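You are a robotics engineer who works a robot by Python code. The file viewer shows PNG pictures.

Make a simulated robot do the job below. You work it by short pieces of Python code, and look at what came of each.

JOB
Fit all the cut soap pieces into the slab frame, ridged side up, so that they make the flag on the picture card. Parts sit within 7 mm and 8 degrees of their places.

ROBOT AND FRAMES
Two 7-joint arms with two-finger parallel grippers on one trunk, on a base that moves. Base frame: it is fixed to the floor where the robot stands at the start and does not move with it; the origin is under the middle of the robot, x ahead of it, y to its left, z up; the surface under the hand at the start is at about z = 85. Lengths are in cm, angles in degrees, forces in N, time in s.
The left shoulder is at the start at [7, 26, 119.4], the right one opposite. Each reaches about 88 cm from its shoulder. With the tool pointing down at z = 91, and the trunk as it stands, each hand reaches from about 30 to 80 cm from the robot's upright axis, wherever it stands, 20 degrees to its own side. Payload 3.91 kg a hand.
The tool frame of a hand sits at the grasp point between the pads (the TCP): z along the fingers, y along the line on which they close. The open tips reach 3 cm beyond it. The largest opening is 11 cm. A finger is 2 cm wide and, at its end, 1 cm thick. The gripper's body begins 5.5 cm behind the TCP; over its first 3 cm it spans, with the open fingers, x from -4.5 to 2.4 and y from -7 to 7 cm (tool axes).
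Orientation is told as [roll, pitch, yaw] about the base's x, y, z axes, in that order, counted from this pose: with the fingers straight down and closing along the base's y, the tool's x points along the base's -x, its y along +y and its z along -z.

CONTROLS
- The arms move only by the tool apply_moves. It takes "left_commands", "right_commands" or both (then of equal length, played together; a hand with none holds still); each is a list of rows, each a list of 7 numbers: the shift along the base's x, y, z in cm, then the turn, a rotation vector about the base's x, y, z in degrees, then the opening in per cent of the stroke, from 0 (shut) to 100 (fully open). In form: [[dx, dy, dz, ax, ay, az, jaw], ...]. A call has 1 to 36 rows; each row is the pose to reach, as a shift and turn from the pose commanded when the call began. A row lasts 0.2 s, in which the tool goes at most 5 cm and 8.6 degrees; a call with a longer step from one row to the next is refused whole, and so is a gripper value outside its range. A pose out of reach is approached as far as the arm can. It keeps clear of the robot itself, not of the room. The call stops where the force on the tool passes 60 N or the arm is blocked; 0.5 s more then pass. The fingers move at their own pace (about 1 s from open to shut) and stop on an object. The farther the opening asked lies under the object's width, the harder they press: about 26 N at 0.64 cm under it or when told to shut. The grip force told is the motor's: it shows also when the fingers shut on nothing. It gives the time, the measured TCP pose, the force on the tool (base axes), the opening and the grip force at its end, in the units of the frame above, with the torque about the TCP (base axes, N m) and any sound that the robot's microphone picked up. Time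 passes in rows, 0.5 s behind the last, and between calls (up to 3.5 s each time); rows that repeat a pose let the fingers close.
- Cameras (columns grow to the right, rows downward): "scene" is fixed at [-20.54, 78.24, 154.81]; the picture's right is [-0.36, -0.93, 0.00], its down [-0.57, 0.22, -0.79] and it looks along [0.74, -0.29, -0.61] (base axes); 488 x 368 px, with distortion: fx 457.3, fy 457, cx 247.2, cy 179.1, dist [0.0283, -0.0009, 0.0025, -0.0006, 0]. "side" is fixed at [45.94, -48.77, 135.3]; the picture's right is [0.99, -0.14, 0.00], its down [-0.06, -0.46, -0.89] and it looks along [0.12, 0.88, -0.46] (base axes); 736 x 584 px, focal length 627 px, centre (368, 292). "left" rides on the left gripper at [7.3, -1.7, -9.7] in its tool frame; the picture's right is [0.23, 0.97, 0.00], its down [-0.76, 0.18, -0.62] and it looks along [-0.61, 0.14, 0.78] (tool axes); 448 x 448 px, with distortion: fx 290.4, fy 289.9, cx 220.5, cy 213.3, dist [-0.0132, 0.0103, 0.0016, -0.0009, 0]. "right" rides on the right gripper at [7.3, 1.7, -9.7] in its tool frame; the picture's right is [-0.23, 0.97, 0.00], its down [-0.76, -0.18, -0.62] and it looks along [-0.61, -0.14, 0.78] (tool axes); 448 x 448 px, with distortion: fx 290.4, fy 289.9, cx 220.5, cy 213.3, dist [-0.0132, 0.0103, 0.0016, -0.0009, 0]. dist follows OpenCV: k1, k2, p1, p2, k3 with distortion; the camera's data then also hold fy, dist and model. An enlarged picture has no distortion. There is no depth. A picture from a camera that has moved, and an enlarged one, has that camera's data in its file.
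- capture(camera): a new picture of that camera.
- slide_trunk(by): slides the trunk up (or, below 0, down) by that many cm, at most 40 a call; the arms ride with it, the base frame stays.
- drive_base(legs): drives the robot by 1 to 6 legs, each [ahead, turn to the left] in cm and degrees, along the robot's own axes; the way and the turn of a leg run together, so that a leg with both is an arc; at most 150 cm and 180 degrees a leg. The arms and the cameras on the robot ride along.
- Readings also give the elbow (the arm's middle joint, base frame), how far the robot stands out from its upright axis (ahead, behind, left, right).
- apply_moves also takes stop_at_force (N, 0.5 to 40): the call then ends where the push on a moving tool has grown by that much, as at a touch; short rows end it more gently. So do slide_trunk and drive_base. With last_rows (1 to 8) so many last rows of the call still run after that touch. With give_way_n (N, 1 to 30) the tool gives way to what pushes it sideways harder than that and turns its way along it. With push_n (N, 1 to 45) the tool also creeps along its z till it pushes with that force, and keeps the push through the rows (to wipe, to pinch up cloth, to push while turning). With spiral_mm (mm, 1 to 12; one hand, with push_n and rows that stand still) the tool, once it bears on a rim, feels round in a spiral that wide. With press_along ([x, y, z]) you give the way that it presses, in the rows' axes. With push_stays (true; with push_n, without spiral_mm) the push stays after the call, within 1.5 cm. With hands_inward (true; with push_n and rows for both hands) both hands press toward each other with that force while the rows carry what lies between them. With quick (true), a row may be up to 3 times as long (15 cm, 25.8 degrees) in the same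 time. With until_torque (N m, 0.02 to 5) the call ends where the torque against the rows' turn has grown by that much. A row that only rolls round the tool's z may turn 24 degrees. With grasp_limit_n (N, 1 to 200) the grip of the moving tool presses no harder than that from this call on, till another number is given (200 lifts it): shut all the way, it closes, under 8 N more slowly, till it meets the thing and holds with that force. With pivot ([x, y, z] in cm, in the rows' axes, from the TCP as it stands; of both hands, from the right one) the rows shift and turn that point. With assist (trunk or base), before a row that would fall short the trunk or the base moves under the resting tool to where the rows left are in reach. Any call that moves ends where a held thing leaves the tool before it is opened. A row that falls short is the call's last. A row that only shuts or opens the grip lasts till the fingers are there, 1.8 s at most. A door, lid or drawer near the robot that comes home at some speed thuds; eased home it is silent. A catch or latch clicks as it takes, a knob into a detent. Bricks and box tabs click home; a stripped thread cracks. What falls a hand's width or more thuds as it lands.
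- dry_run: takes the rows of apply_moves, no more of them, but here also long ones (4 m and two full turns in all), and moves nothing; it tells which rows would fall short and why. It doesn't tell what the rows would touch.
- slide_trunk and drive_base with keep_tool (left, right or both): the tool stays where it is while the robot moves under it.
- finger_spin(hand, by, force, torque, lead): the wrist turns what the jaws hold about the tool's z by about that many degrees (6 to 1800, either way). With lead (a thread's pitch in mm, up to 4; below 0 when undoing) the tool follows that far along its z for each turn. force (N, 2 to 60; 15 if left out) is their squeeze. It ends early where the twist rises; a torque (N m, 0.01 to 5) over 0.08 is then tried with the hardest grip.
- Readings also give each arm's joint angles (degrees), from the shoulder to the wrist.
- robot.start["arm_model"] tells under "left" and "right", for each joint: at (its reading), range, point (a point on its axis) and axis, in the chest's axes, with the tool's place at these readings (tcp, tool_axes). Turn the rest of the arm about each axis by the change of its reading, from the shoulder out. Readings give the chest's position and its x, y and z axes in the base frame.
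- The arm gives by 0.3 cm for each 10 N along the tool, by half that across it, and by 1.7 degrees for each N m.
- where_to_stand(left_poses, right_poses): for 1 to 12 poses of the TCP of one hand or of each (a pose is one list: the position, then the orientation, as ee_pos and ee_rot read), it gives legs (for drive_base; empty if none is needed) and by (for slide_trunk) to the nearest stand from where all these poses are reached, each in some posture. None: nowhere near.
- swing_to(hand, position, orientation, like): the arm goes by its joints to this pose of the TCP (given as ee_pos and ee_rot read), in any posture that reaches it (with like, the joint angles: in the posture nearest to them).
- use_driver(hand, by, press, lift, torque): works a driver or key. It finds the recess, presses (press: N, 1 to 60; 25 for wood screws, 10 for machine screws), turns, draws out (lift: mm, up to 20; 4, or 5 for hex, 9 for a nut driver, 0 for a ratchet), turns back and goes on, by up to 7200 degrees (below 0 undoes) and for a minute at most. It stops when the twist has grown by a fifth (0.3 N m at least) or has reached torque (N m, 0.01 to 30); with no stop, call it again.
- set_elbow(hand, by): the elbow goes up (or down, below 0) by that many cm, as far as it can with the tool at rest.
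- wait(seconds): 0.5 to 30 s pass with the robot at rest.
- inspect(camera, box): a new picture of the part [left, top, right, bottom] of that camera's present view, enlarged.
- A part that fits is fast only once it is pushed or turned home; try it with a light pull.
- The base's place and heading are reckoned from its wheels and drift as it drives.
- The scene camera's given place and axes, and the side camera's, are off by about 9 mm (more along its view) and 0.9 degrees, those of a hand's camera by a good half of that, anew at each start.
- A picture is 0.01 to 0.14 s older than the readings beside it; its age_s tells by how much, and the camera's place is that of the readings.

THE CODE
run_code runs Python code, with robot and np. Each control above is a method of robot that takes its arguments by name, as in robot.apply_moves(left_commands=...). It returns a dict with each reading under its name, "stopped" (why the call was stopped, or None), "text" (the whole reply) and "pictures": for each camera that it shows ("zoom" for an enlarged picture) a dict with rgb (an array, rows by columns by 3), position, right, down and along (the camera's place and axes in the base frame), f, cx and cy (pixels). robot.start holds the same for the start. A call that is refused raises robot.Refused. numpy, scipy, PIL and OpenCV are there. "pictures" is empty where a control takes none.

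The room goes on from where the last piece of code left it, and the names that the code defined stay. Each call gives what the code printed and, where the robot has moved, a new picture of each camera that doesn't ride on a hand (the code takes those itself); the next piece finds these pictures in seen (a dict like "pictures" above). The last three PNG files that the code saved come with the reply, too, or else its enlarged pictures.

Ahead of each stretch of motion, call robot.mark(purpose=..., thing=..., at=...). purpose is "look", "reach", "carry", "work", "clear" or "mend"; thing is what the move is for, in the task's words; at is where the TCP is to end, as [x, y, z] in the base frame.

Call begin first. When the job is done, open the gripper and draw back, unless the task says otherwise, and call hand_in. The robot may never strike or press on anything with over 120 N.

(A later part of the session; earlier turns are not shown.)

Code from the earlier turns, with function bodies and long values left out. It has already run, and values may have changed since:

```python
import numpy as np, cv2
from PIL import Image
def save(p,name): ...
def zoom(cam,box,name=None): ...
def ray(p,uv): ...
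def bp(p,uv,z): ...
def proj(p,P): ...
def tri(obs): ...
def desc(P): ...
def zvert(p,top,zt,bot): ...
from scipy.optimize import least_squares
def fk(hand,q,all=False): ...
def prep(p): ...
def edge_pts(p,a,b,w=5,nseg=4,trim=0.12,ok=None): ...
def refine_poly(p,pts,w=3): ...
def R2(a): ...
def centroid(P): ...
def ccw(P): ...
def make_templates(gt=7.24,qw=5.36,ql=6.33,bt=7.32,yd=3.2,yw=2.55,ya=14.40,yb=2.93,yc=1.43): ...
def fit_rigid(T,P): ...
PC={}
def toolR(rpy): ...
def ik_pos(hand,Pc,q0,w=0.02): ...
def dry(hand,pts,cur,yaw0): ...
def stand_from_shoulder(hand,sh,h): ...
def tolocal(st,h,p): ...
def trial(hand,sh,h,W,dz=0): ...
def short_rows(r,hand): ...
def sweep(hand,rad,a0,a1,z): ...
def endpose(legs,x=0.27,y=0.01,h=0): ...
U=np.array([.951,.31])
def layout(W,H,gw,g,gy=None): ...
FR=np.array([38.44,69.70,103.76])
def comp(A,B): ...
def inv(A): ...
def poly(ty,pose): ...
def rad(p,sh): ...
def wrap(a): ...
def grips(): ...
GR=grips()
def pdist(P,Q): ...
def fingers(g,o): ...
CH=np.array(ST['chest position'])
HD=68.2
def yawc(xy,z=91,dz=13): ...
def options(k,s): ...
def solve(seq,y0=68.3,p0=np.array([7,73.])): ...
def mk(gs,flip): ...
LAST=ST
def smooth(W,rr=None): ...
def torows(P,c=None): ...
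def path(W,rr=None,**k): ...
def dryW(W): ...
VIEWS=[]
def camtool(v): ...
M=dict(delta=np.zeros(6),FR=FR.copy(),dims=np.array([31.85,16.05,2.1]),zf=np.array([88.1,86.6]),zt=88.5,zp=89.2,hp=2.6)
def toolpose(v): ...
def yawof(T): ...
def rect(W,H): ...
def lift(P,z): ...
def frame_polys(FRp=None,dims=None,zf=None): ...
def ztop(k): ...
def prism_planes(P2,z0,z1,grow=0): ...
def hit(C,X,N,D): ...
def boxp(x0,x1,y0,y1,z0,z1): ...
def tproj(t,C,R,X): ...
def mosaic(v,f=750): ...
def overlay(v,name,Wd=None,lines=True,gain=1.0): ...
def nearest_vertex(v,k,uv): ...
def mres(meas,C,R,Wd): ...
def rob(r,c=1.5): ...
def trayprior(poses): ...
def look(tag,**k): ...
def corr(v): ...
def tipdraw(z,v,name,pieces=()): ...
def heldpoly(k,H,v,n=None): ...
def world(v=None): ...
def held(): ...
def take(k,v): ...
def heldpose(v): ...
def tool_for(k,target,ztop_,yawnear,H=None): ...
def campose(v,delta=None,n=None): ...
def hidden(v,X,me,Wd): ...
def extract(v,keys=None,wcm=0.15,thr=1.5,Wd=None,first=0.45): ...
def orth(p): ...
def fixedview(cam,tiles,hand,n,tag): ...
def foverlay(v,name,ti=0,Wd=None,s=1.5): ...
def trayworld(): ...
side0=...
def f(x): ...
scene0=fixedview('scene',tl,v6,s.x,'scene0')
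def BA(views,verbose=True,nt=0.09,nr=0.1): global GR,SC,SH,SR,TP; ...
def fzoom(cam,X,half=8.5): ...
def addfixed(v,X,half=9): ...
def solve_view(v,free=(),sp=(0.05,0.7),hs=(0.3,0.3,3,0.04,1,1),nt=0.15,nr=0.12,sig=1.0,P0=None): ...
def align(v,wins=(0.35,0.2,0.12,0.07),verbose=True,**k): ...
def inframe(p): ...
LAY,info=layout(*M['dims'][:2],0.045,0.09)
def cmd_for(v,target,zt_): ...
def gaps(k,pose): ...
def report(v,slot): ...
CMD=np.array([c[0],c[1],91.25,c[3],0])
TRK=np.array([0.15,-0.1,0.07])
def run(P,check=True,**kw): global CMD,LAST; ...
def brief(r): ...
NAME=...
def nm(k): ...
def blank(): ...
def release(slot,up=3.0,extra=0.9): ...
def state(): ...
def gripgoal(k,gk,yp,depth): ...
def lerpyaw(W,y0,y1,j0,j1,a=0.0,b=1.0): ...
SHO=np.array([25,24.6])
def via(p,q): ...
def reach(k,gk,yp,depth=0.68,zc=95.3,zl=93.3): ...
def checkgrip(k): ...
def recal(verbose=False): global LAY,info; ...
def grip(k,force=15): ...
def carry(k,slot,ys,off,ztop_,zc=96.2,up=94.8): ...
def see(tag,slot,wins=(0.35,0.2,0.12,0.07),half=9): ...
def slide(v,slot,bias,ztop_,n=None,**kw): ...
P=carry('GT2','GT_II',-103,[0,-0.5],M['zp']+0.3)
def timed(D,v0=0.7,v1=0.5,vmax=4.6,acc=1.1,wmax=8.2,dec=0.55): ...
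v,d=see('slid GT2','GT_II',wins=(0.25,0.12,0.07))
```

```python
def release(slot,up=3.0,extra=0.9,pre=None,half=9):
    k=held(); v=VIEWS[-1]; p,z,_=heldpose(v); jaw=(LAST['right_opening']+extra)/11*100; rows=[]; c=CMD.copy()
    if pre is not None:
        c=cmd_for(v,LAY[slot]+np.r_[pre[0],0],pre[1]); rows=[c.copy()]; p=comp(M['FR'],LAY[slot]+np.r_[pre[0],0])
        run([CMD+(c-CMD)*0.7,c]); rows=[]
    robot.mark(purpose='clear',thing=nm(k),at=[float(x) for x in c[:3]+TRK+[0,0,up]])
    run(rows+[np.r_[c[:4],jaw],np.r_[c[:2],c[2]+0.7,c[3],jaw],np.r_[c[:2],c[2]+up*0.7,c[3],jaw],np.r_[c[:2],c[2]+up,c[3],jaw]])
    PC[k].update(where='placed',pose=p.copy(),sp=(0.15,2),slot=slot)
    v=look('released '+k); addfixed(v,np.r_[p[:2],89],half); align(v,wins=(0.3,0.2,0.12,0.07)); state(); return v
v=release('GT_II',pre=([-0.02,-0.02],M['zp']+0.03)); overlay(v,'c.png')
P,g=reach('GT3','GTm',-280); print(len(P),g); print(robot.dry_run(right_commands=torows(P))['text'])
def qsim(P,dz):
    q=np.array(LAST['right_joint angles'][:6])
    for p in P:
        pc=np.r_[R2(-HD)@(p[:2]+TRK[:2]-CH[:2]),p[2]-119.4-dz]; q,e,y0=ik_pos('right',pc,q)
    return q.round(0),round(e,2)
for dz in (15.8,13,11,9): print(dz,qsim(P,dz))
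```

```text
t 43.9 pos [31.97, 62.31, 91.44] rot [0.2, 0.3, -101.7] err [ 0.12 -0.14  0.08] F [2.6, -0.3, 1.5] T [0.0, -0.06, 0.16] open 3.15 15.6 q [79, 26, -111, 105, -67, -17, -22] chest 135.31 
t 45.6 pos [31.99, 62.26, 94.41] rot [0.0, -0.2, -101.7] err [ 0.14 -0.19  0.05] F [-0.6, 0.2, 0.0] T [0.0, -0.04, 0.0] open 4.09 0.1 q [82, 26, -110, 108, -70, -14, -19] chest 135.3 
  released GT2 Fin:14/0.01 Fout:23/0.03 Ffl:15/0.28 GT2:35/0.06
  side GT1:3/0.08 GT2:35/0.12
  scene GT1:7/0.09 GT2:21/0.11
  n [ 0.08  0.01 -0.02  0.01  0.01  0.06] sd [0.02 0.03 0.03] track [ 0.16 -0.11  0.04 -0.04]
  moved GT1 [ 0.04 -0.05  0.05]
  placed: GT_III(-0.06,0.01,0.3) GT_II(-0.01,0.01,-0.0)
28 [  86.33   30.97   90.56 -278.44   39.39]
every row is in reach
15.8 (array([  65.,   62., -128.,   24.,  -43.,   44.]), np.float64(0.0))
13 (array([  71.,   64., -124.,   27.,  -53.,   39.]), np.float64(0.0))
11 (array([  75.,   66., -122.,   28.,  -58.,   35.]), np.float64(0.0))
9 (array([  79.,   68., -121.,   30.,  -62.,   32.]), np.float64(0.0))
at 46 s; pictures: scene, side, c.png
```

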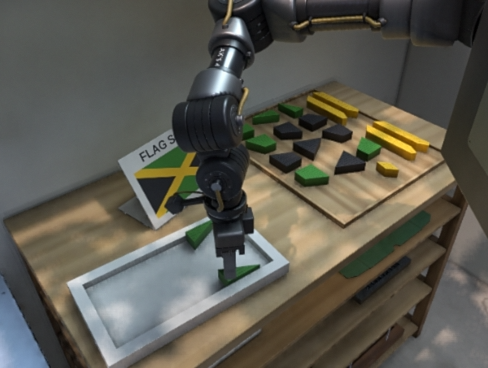

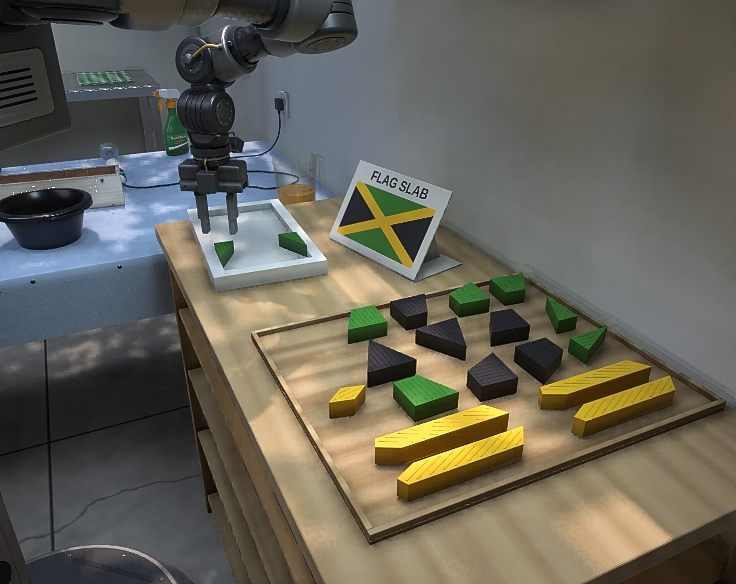

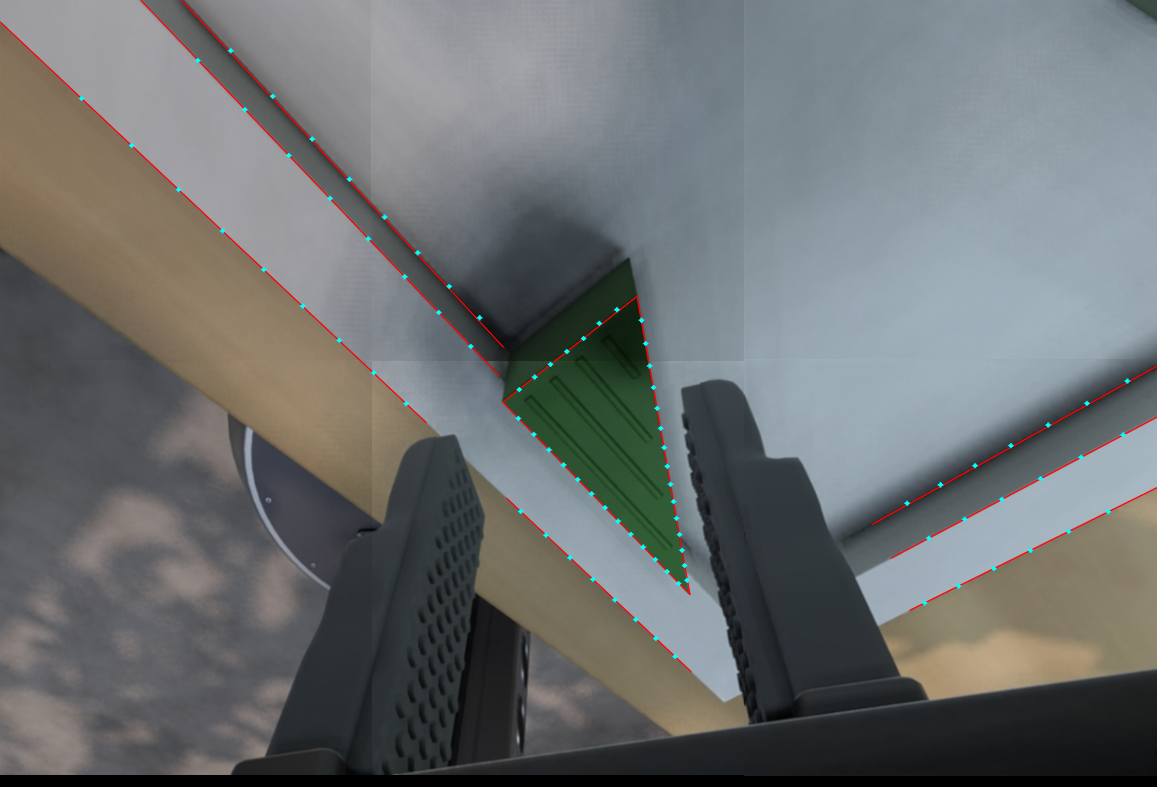

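```python
P,g=reach('GT3','GTm',-280); print(P[-6:]); run(P); v,c=checkgrip('GT3'); overlay(v,'c.png')
```

```text
[[  83.69   31.8    94.02 -270.83   39.28]
 [  85.28   31.3    93.86 -275.4    39.35]
 [  86.32   30.98   92.83 -278.39   39.39]
 [  86.33   30.97   91.54 -278.44   39.39]
 [  86.33   30.97   90.88 -278.44   39.39]
 [  86.33   30.97   90.56 -278.44   39.39]]
t 51.6 pos [86.43, 30.95, 90.66] rot [0.2, 0.1, 81.8] err [ 0.1  -0.02  0.1 ] F [-0.3, -0.3, 0.4] T [-0.01, 0.01, 0.01] open 4.33 0.1 q [63, 60, -123, 18, -48, 45, 57] chest 135.0 
  grip point in tool [-0.03 -0.13] depth 0.74 yaw off -0.41 track [ 0.03 -0.11  0.01  0.41] n [-0.04 -0.16 -0.03] 76
at 52 s; pictures: scene, side, c.png
```

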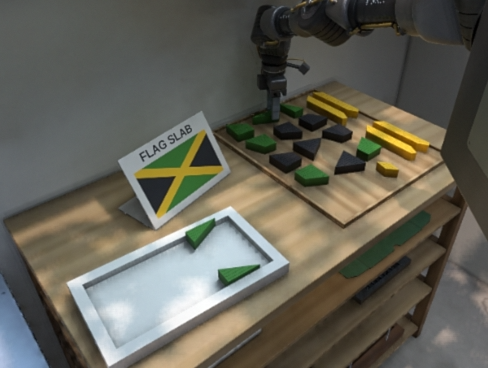

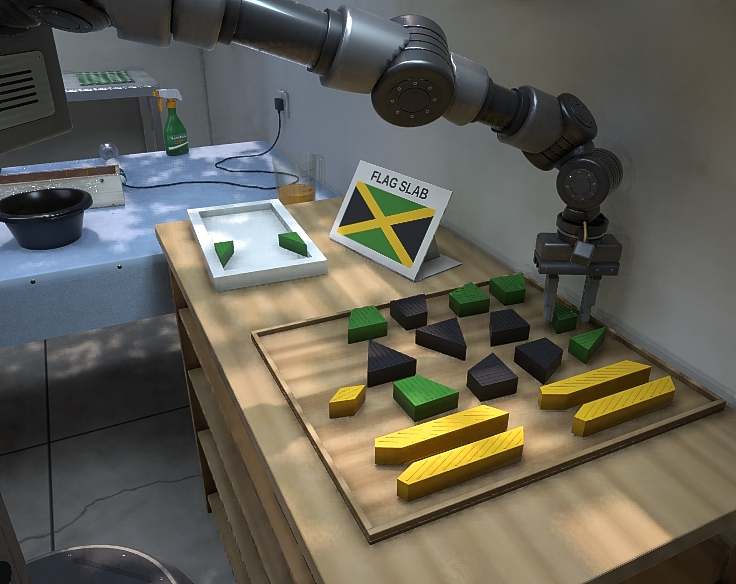

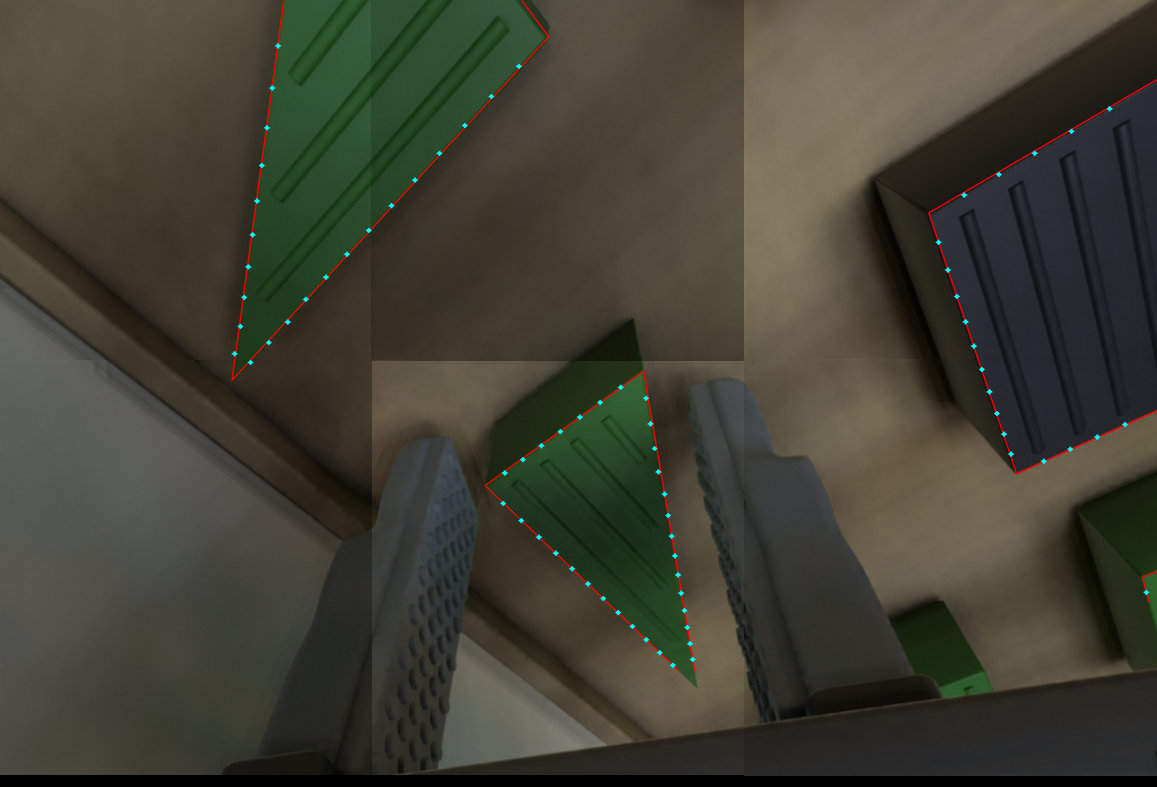

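```python
Tm=comp(M['FR'],inv(FR)); CARD=np.array([[61.3,75,100.4],[74.7,52.9,100.5],[67.4,48.35,85.9],[54,70.3,85.8]]); CARD[:,:2]=CARD[:,:2]@R2(Tm[2]).T+Tm[:2]
uu,vv_=np.meshgrid(np.linspace(0,1,27),np.linspace(0,1,18)); uu=uu.ravel()[:,None]; vv_=vv_.ravel()[:,None]
CP=(CARD[0]*(1-uu)+CARD[1]*uu)*(1-vv_)+(CARD[3]*(1-uu)+CARD[2]*uu)*vv_
from scipy.spatial import cKDTree
CT_=cKDTree(CP)
def clearance(P):
    G=[(x,y,z) for x in (-2.4,0,4.5) for y in (-7,-3.5,0,3.5,7) for z in (5.5,10)]+[(x,y,z) for x in(-10,-7) for y in (-1,4) for z in (8,12)]+[(0,y,z) for y in (-5.5,0,5.5) for z in (-3,1)]
    G=np.array(G,float); k=held()
    if k:
        Q=poly(PC[k]['type'],PC[k]['H'][:3]); G=np.vstack([G,lift(Q,-2.3),lift(Q,-4.9)])
    dc=1e9;uw=0
    for p in P:
        X=np.c_[G[:,:2]@R2(p[3]).T+p[:2],G[:,2]+p[2]]; dc=min(dc,CT_.query(X)[0].min()); uw=max(uw,(X[:,:2]@U).max())
    return round(dc,1),round(uw,1)
def go(P,**k):
    dc,uw=clearance(P); print('  rows',len(P),'card clearance',dc,'wall reach',uw); assert dc>2.5 and uw<99.5
    if len(P)>36:
        raise RuntimeError('too long')
    return run(P,**k)
grip('GT3'); go(carry('GT3','GT_IV',-283,[0,0.5],M['zp']+0.3))
v,d=see('low GT3','GT_IV'); overlay(v,'c.png'); foverlay(v['fx'][0],'a.png'); foverlay(v['fx'][1],'b.png')
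```

```text
t 53.0 pos [86.48, 30.93, 90.65] rot [-0.1, 0.1, 81.4] err [ 0.15 -0.04  0.09] F [0.1, 0.1, 0.5] T [-0.02, 0.0, 0.01] open 3.16 14.6 q [63, 60, -122, 18, -49, 44, 57] chest 135.0 
  width 3.23 H [   1.54    0.52 -153.77   -2.26   -0.34   -0.64] edges 18
  rows 24 card clearance 6.9 wall reach 100.0
Traceback (most recent call last):
  File "code43", line 21, in <module>
    grip('GT3'); go(carry('GT3','GT_IV',-283,[0,0.5],M['zp']+0.3))
                 ~~^^^^^^^^^^^^^^^^^^^^^^^^^^^^^^^^^^^^^^^^^^^^^^^
  File "code43", line 17, in go
    dc,uw=clearance(P); print('  rows',len(P),'card clearance',dc,'wall reach',uw); assert dc>2.5 and uw<99.5
                                                                                           ^^^^^^^^^^^^^^^^^^
AssertionError
at 53 s; pictures: scene, side, 381_zoom.png, 382_zoom.png, 383_zoom.png
```

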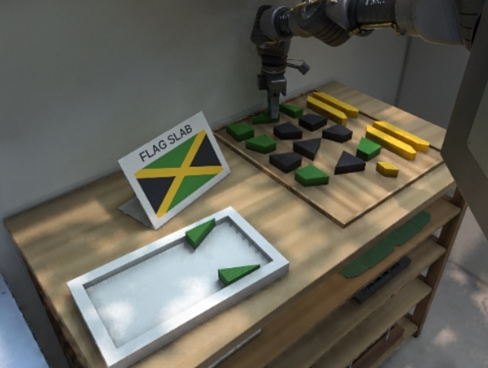

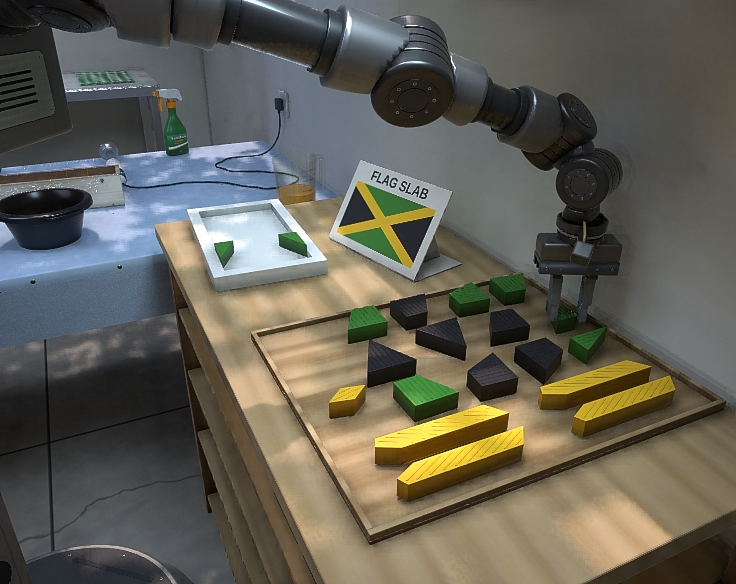

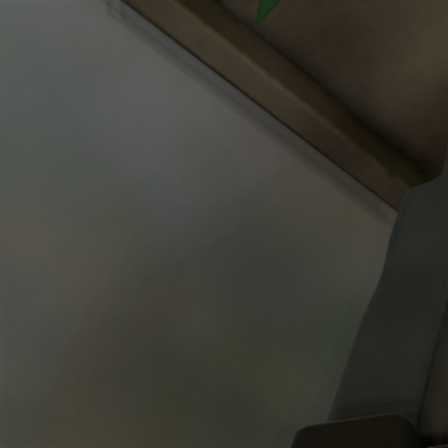

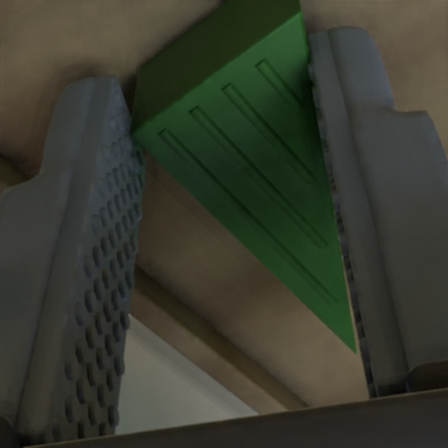

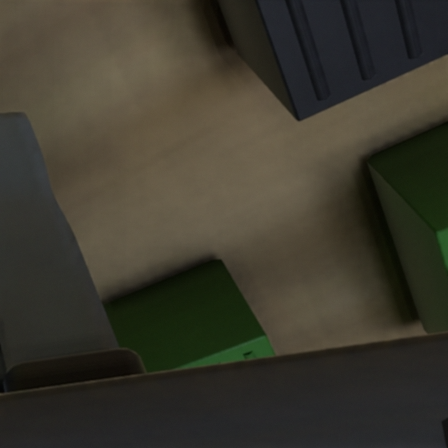

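```python
def go(P,**k):
    dc,uw=clearance(P); print('  rows',len(P),'card clearance',dc,'wall reach',uw); assert dc>2.5 and uw<100.1
    return run(P,**k)
go(carry('GT3','GT_IV',-283,[0,0.5],M['zp']+0.3))
v,d=see('low GT3','GT_IV'); overlay(v,'c.png'); foverlay(v['fx'][0],'a.png'); foverlay(v['fx'][1],'b.png')
```

```text
rows 24 card clearance 6.9 wall reach 100.0
t 58.1 pos [40.81, 78.21, 91.54] rot [0.0, -0.1, 79.2] err [ 0.01  0.08 -0.02] F [-0.3, -0.4, -0.6] T [0.02, -0.04, -0.02] open 3.16 15.1 q [79, 14, -108, 53, -67, 3, 121] chest 134.97 
  low GT3 Fin:13/0.02 Fout:9/0.04 Ffl:16/0.05 GT3:18/0.01
  side GT1:35/0.03 GT2:31/0.11 GT3:24/0.10
  scene GT3:18/0.12
  n [-0.07 -0.09 -0.08 -0.01  0.06  0.01] sd [0.02 0.03 0.03] track [ 0.11 -0.    0.09  0.22]
  H [   1.54    0.53 -154.26   -2.25   -0.19    0.34] sd [0.02 0.01 0.27 0.03 0.76 0.3 ]
  moved GT1 [-0.02  0.06  0.13]
  moved GT2 [-0.03  0.04  0.46]
  held off slot [ 0.1   0.52 -0.28] top z 89.4 tilt [-0.16  0.28] gaps {}
at 58 s; pictures: scene, side, c.png, a.png, b.png
```

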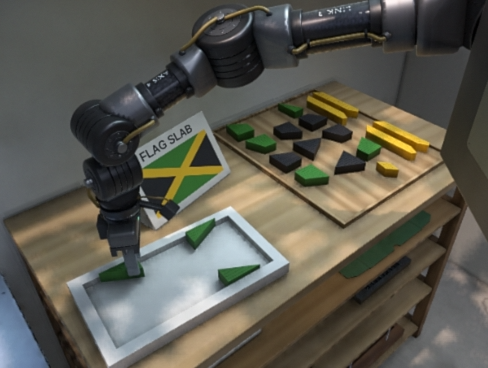

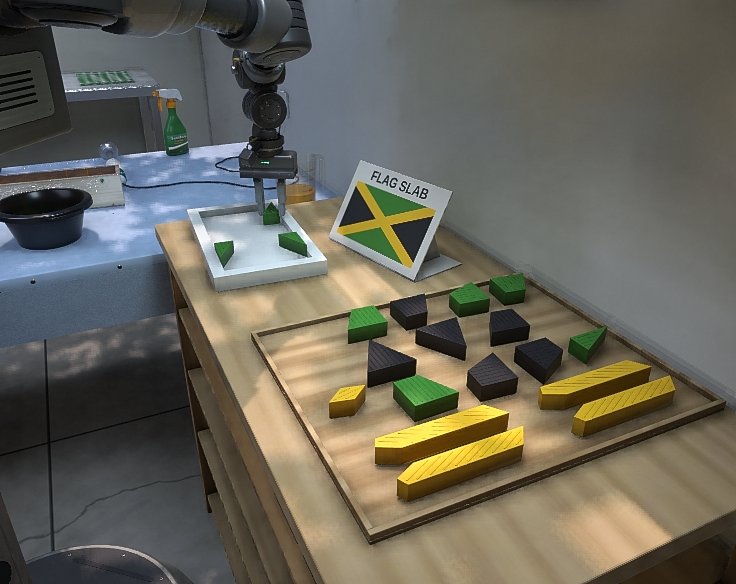

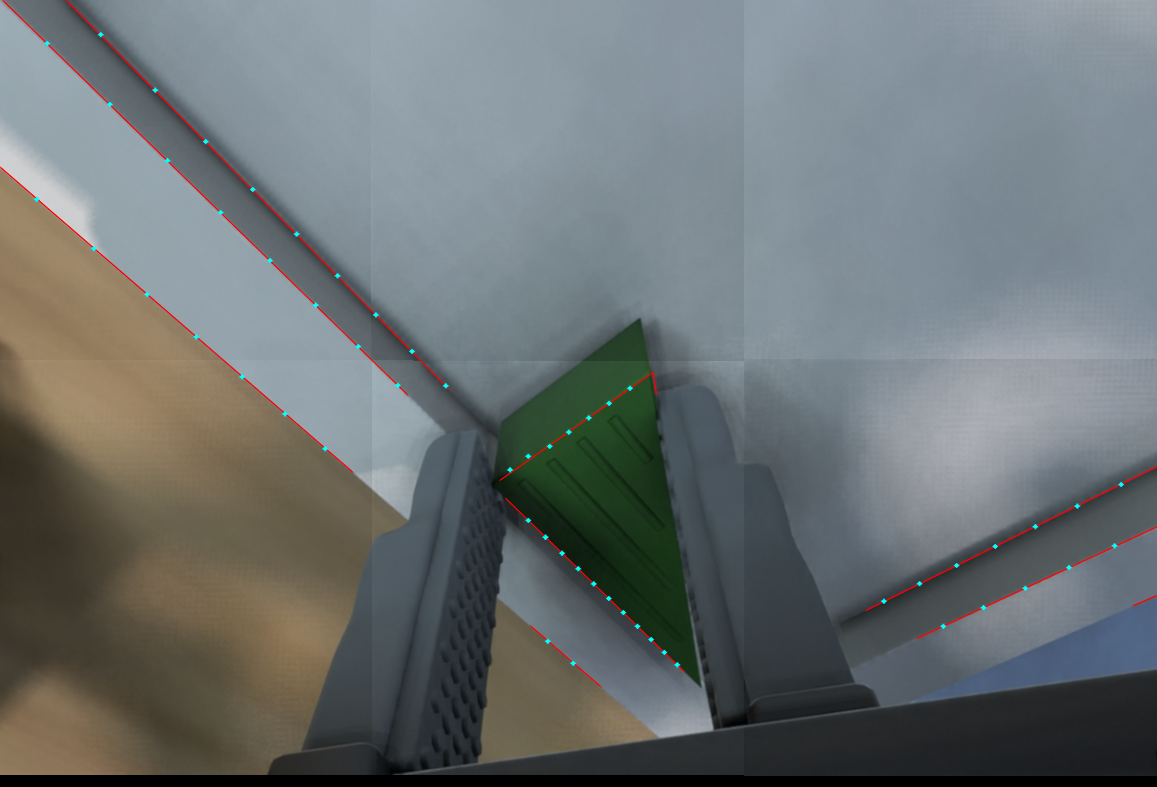

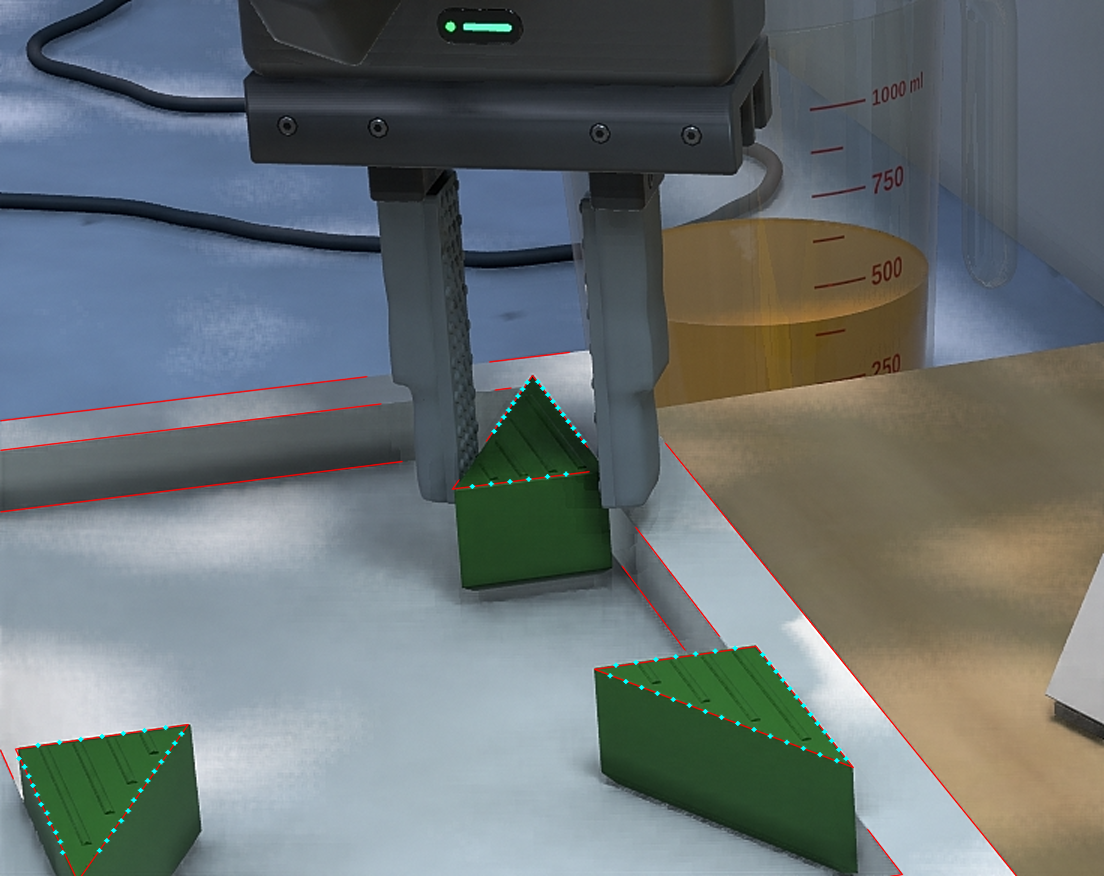

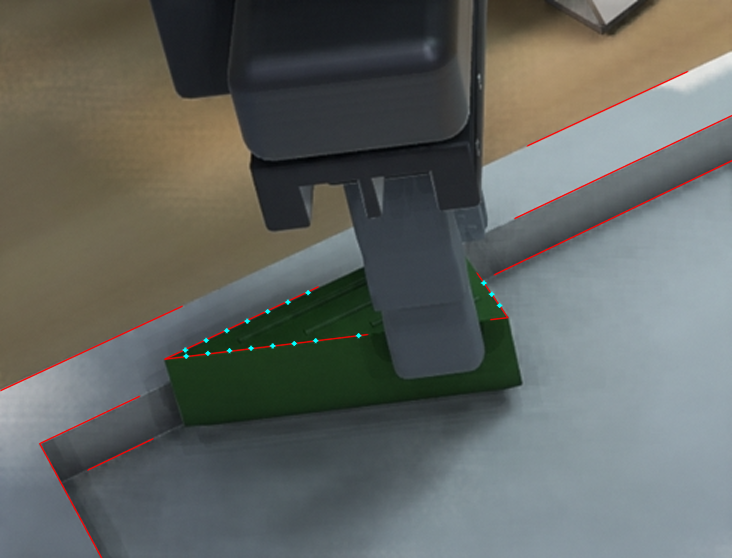

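```python
def finish(v,slot,bias,ztop_,tol=0.06,ztol=0.16,half=9,**kw):
    k=held(); slide(v,slot,bias,ztop_); v,d=see('slid '+k,slot,wins=(0.25,0.12,0.07),half=half); z=heldpose(v)[1]
    F=np.array(LAST['right_ft_force']); e=d[:2]-bias
    if np.abs(e).max()>0.25 or abs(d[2])>2 or np.linalg.norm(F)>7: print('  CHECK'); return None
    pre=(bias,ztop_) if (np.abs(e).max()>tol or abs(d[2])>0.8 or z-ztop_>ztol) else None
    return release(slot,pre=pre,half=half,**kw)
v=finish(v,'GT_IV',[0.02,0.02],M['zp']+0.05); overlay(v,'b.png')
P,g=reach('GT4','GT',-315); go(P); v,c=checkgrip('GT4'); overlay(v,'c.png')
```

```text
t 58.9 pos [41.43, 78.12, 91.44] rot [0.0, -0.1, 79.2] err [ 0.11 -0.07  0.16] F [-0.6, -0.1, 0.3] T [-0.02, -0.02, -0.01] open 3.16 14.9 q [79, 14, -108, 52, -67, 4, 120] chest 135.07 
  slid GT3 Fin:10/0.04 Fout:10/0.02 Ffl:14/0.08 GT3:18/0.02
  side GT1:35/0.04 GT2:31/0.09 GT3:24/0.27
  scene GT3:19/0.12
  n [ 0.04 -0.05 -0.06 -0.02  0.04  0.07] sd [0.02 0.03 0.03] track [ 0.1  -0.11  0.12 -0.08]
  H [   1.55    0.52 -154.21   -2.26    0.05    0.33] sd [0.03 0.01 0.28 0.03 0.79 0.33]
  held off slot [-0.08  0.05 -0.24] top z 89.15 tilt [0.02 0.25] gaps {'wallY': 0.073}
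t 59.6 pos [41.43, 78.12, 91.44] rot [-0.1, -0.1, 79.6] err [ 0.11 -0.17  0.19] F [1.0, -0.3, 2.2] T [0.01, 0.0, -0.03] open 3.16 15.1 q [79, 14, -108, 52, -67, 4, 120] chest 135.08 
t 61.0 pos [41.31, 78.16, 94.35] rot [-0.2, -0.1, 79.6] err [-0.01 -0.13  0.1 ] F [0.2, -0.3, -0.8] T [-0.02, -0.01, 0.04] open 4.08 0.0 q [82, 15, -106, 56, -70, 3, 121] chest 135.07 
  released GT3 Fin:14/0.04 Fout:23/0.03 Ffl:14/0.13 GT3:35/0.03
  side GT1:35/0.06 GT2:34/0.07 GT3:35/0.18
  scene GT3:28/0.25
  n [ 0.03 -0.11 -0.07  0.02  0.13  0.01] sd [0.02 0.03 0.03] track [ 0.15 -0.2   0.21  0.13]
  moved GT3 [ 0.04 -0.08  0.37]
  placed: GT_III(0.03,0.01,0.5) GT_II(0.06,0.02,0.5) GT_IV(-0.06,0.00,0.4)
  rows 22 card clearance 5.6 wall reach 96.0
t 65.9 pos [85.51, 23.51, 90.71] rot [0.0, 0.0, 47.1] err [-0.01 -0.1   0.15] F [-0.4, -0.5, 0.1] T [0.01, 0.0, 0.01] open 4.27 0.0 q [60, 72, -113, 33, -48, 35, 88] chest 135.35 
  grip point in tool [-0.07 -0.07] depth 0.68 yaw off -0.1 track [ 0.05 -0.11  0.07  0.1 ] n [ 0.05  0.05 -0.05] 97
at 66 s; pictures: scene, side, b.png, c.png
```

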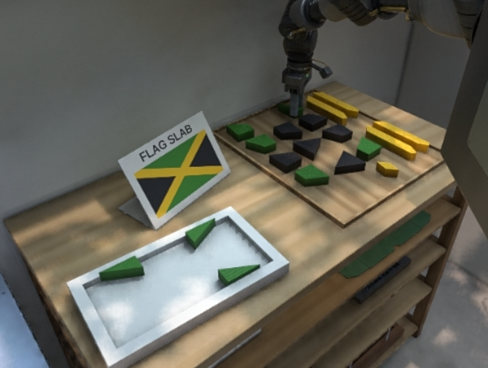

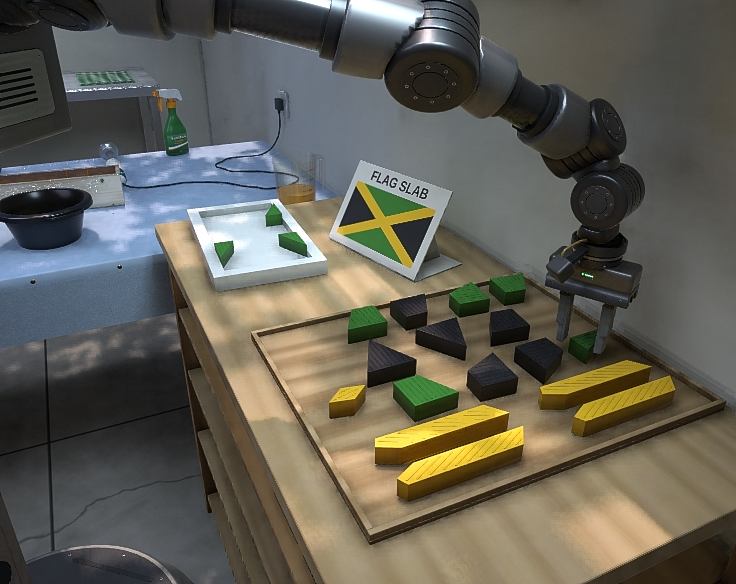

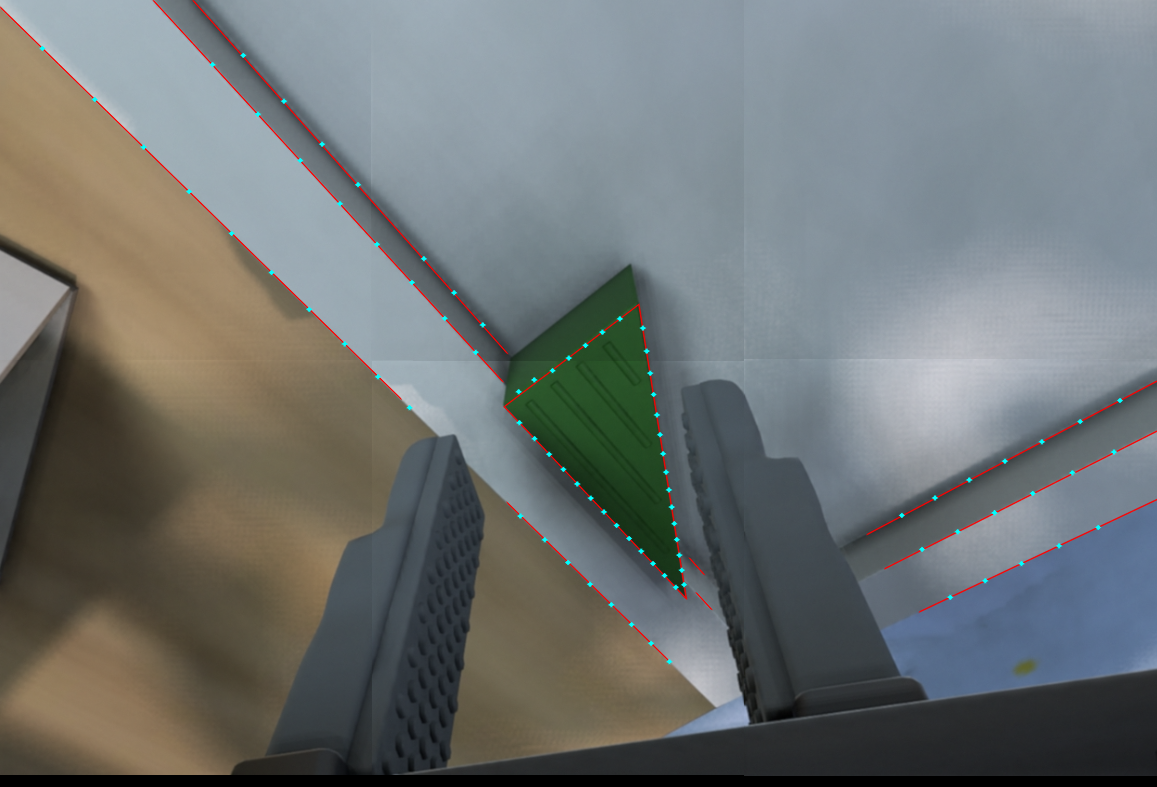

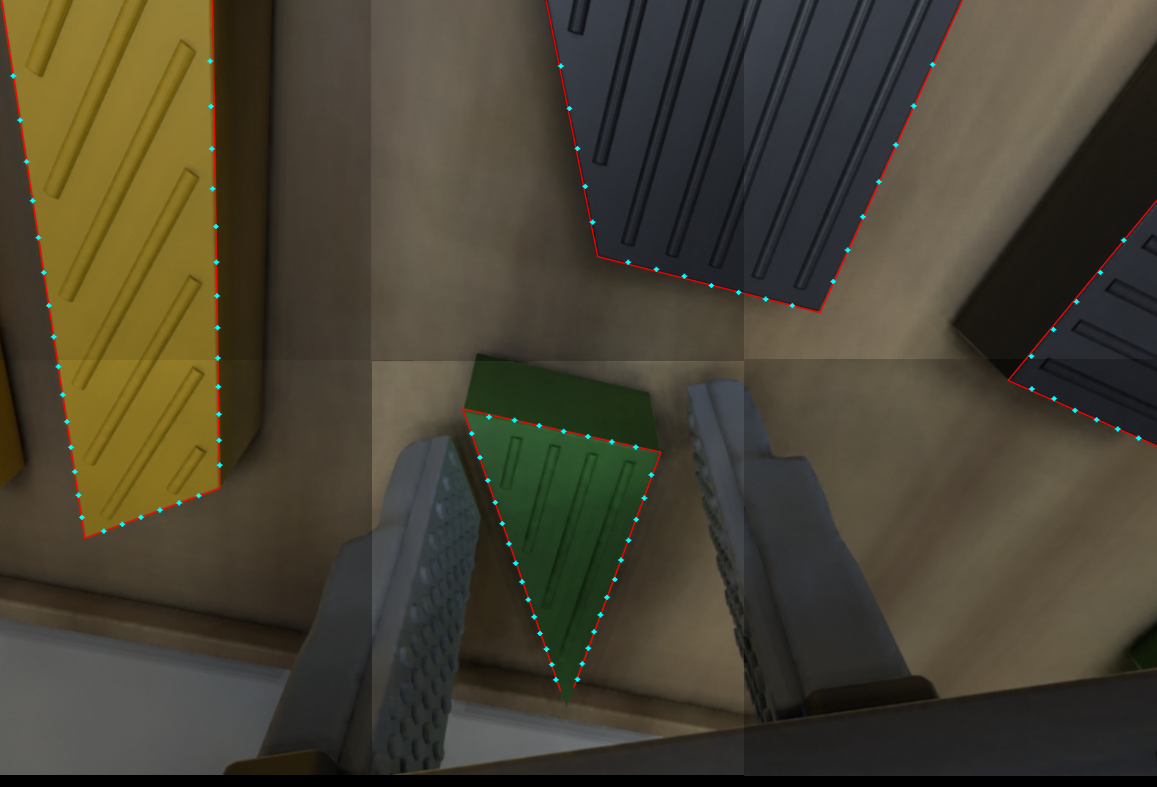

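```python
def survey(hands=(),verbose=True,freez=True,wins=(0.2,0.1,0.07)):
    ks=[k for k in PC if PC[k]['where']=='placed']; hv=VIEWS[-1]
    pts=[np.r_[comp(M['FR'],np.array([x,y,0]))[:2],88.7] for x,y in ((-10,4),(-10,-4),(0,0),(10,4),(10,-4))]
    us=[fixedview(cam,[fzoom(cam,X,10.5) for X in pts],hv,(side0 if cam=='side' else scene0)['n'],cam) for cam in ('side','scene')]
    hands=list(hands); x=np.r_[np.zeros(3),np.concatenate([np.r_[PC[k]['pose'],0] for k in ks]),np.concatenate([h['n'] for h in hands]) if hands else []]; xp=x.copy(); o=3+4*len(ks)
    def Wof(x):
        Wd=frame_polys(M['FR']+x[:3])
        for i,k in enumerate(ks): p=x[3+4*i:7+4*i]; Wd[k]=lift(poly(PC[k]['type'],p[:3]),M['zp']+p[3])
        return Wd
    hm=[[m for m in h['meas'] if m[0][0]=='F' or (h['where'][m[0]]=='placed')] for h in hands]
    for w in wins:
        for u in us: extract(u,wcm=w,Wd=Wof(x),first=0.45)
        ws=[np.array([0.1 if m[0]=='Ffl' else 1 for m in u['meas']]) for u in us]; wh=[np.array([0.1 if m[0]=='Ffl' else 1 for m in mm]) for mm in hm]
        def f(x):
            Wd=Wof(x); r=[rob(mres(u['meas'],*campose(u),Wd)*w_/0.00025)*0.6 for u,w_ in zip(us,ws)]
            for j,h in enumerate(hands): n=x[o+6*j:o+6*j+6]; r+=[rob(mres(hm[j],*campose(h,n=n),Wd)*wh[j]/0.0008)*0.6,n/0.12]
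            d=(x-xp)[3:o].reshape(-1,4)/[0.08,0.08,1,0.1 if freez else 0.005]
            return np.concatenate(r+[rob(d.ravel(),2),x[:3]/0.3])
        x=least_squares(f,x,max_nfev=12).x
    if verbose:
        print('  frame shift',x[:3].round(3))
        for i,k in enumerate(ks):
            p=x[3+4*i:7+4*i]; d=comp(inv(M['FR']+x[:3]),p[:3])-LAY[PC[k]['slot']]; d[2]=wrap(d[2]) if k!='YD' else (d[2]+90)%180-90
            print('  ',k,PC[k]['slot'],d,'dz',round(p[3],3),[sum(m[0]==k for m in u['meas']) for u in us])
    return us,x,ks,Wof(x)
us,x,ks,Wd=survey([u for u in VIEWS if u['tag'].startswith('released')]); us,x,ks,Wd=survey(); foverlay(us[0],'a.png',3,Wd); foverlay(us[1],'b.png',4,Wd)
```

```text
frame shift [ 0.   -0.   -0.01]
   GT1 GT_III [-0.02  0.05  0.41] dz 0.047 [35, 34]
   GT2 GT_II [-0.02  0.01 -0.07] dz 0.028 [34, 35]
   GT3 GT_IV [-0.07  0.02  0.41] dz 0.024 [35, 35]
  frame shift [ 0.   -0.   -0.01]
   GT1 GT_III [-0.03  0.03  0.51] dz 0.027 [35, 34]
   GT2 GT_II [-0.03  0.    0.02] dz 0.026 [35, 35]
   GT3 GT_IV [-0.08  0.01  0.49] dz 0.02 [35, 35]
at 66 s; pictures: a.png, b.png
```

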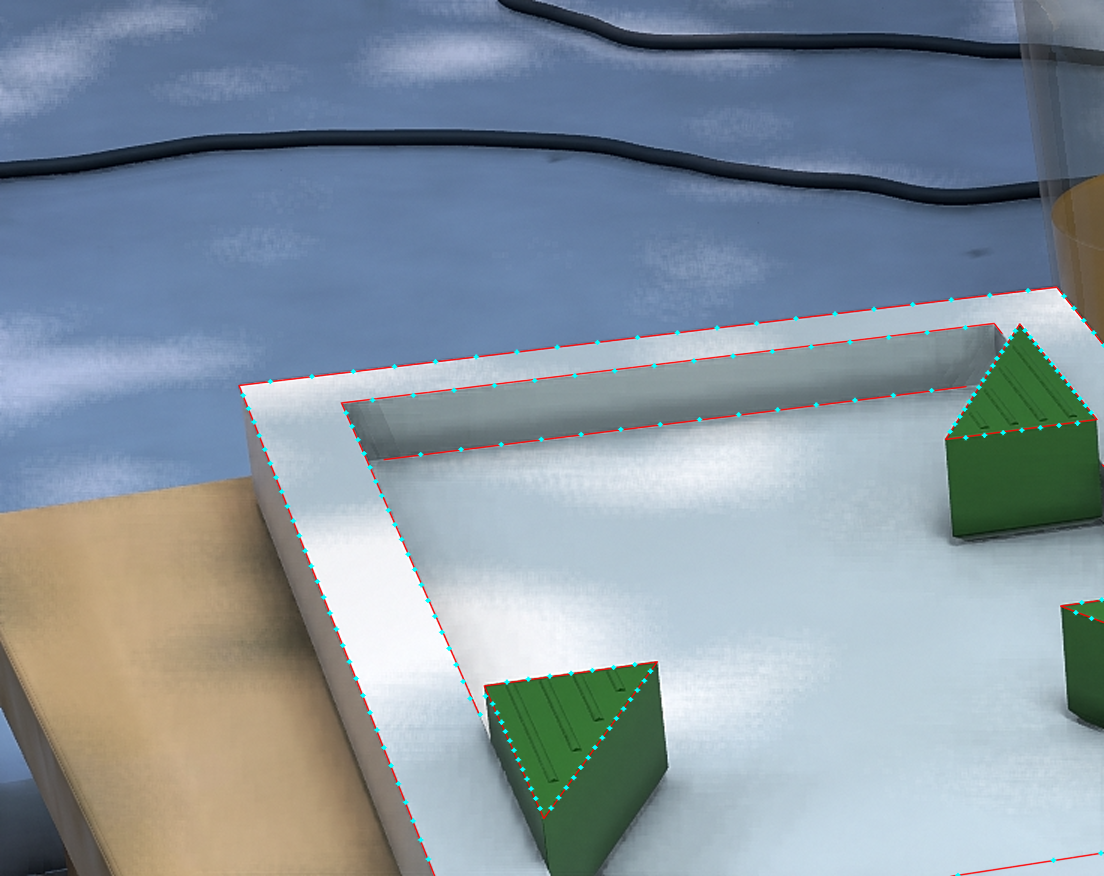

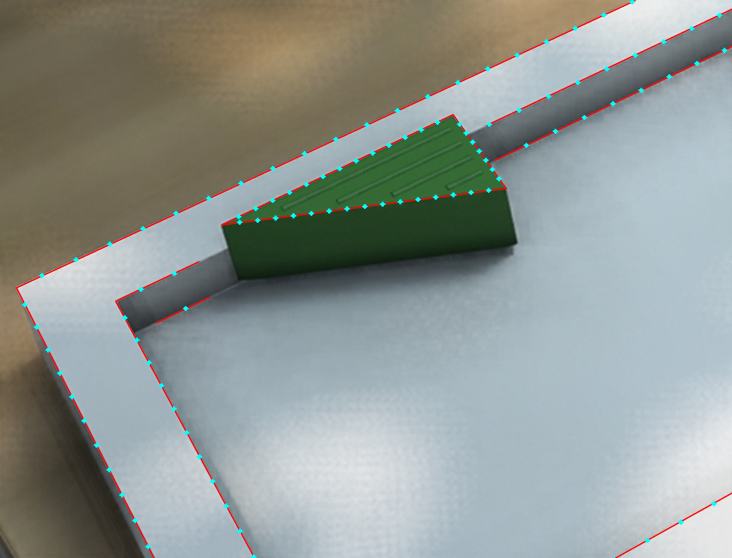

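```python
M['zp']=89.10
def adopt(x,ks):
    for i,k in enumerate(ks): PC[k]['pose']=x[3+4*i:6+4*i].copy()
adopt(x,ks); TRK=np.array([0.12,-0.1,0.07])
grip('GT4'); go(carry('GT4','GT_I',-230,[0,-0.5],M['zp']+0.35))
v,d=see('low GT4','GT_I'); overlay(v,'a.png')
assert abs(d[0])<0.4 and abs(d[1]+0.5)<0.35
v=finish(v,'GT_I',[0.03,-0.02],M['zp']+0.1); overlay(v,'b.png')
P,g=reach('GQ3','GQm',-349); go(P); v,c=checkgrip('GQ3'); overlay(v,'c.png')
```

```text
t 67.1 pos [85.46, 23.54, 90.67] rot [0.0, 0.0, 47.1] err [-0.06 -0.07  0.11] F [0.6, -0.2, 0.4] T [-0.01, -0.01, 0.0] open 3.13 15.2 q [60, 72, -113, 33, -48, 35, 88] chest 135.35 
  width 3.23 H [  1.56  -0.56 -26.87  -2.3   -0.08  -0.38] edges 25
  rows 25 card clearance 8.8 wall reach 96.0
t 72.5 pos [29.07, 74.81, 91.7] rot [-0.1, -0.2, 132.1] err [-0.04 -0.09  0.02] F [0.3, 0.0, -0.3] T [0.02, 0.01, 0.01] open 3.13 15.0 q [82, 10, -112, 76, -66, -2, 93] chest 134.66 
  low GT4 Fin:11/0.07 Fout:11/0.07 Ffl:13/0.09 GT4:25/0.05
  side GT2:35/0.13 GT3:7/0.03 GT4:8/0.13
  scene GT4:21/0.11
  n [ 0.14 -0.1  -0.06 -0.04  0.01  0.04] sd [0.02 0.05 0.03] track [ 0.06 -0.14  0.03  0.08]
  H [  1.58  -0.57 -26.93  -2.33   0.12   0.17] sd [0.03 0.01 0.2  0.03 0.7  0.33]
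  held off slot [ 0.02 -0.41  0.02] top z 89.39 tilt [ 0.14 -0.05] gaps {}
t 73.1 pos [28.74, 74.79, 91.63] rot [-0.1, -0.2, 132.1] err [ 0.01 -0.01  0.14] F [-0.7, 0.1, -0.5] T [0.01, -0.01, 0.01] open 3.13 14.5 q [82, 10, -111, 76, -66, -3, 93] chest 134.66 
  slid GT4 Fin:12/0.05 Fout:12/0.09 Ffl:13/0.09 GT4:25/0.05
  side GT2:35/0.11 GT3:7/0.02 GT4:8/0.10
  scene GT4:21/0.12
  n [ 0.11 -0.12  0.02 -0.09  0.06 -0.01] sd [0.02 0.04 0.03] track [ 0.13 -0.13  0.15  0.11]
  H [  1.58  -0.57 -26.86  -2.33   0.59  -0.17] sd [0.02 0.01 0.19 0.03 0.7  0.32]
  held off slot [ 0.02 -0.08  0.1 ] top z 89.33 tilt [0.75 0.04] gaps {'wallY': 0.114}
t 74.8 pos [28.73, 74.7, 94.45] rot [-0.4, 0.2, 132.1] err [-0.   -0.1  -0.04] F [0.0, 0.5, -0.6] T [0.03, 0.01, 0.02] open 4.07 0.0 q [84, 10, -110, 79, -69, -2, 95] chest 134.66 
  released GT4 Fin:16/0.10 Fout:19/0.06 Ffl:16/0.11 GT3:1/0.13 GT4:34/0.03
  side GT2:35/0.07 GT3:9/0.07 GT4:25/0.04
  scene GT4:32/0.04
  n [ 0.16 -0.08 -0.09  0.   -0.    0.11] sd [0.02 0.03 0.03] track [ 0.   -0.21 -0.06  0.1 ]
  moved GT4 [-0.07  0.06  0.31]
  placed: GT_III(-0.03,0.03,0.5) GT_II(-0.02,0.01,0.3) GT_IV(-0.07,-0.00,0.6) GT_I(0.10,-0.02,0.4)
  rows 21 card clearance 4.5 wall reach 95.3
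t 79.4 pos [81.17, 42.17, 90.57] rot [0.0, 0.0, 12.2] err [ 0.17 -0.17  0.01] F [-0.8, 0.2, -0.1] T [0.02, 0.0, 0.01] open 6.48 0.1 q [72, 61, -109, 40, -60, 19, 132] chest 134.48 
  grip point in tool [0.04 0.02] depth 0.77 yaw off -0.12 track [ 0.16 -0.11 -0.02  0.12] n [-0.03 -0.05 -0.2 ] 60
at 79 s; pictures: scene, side, a.png, b.png, c.png
```

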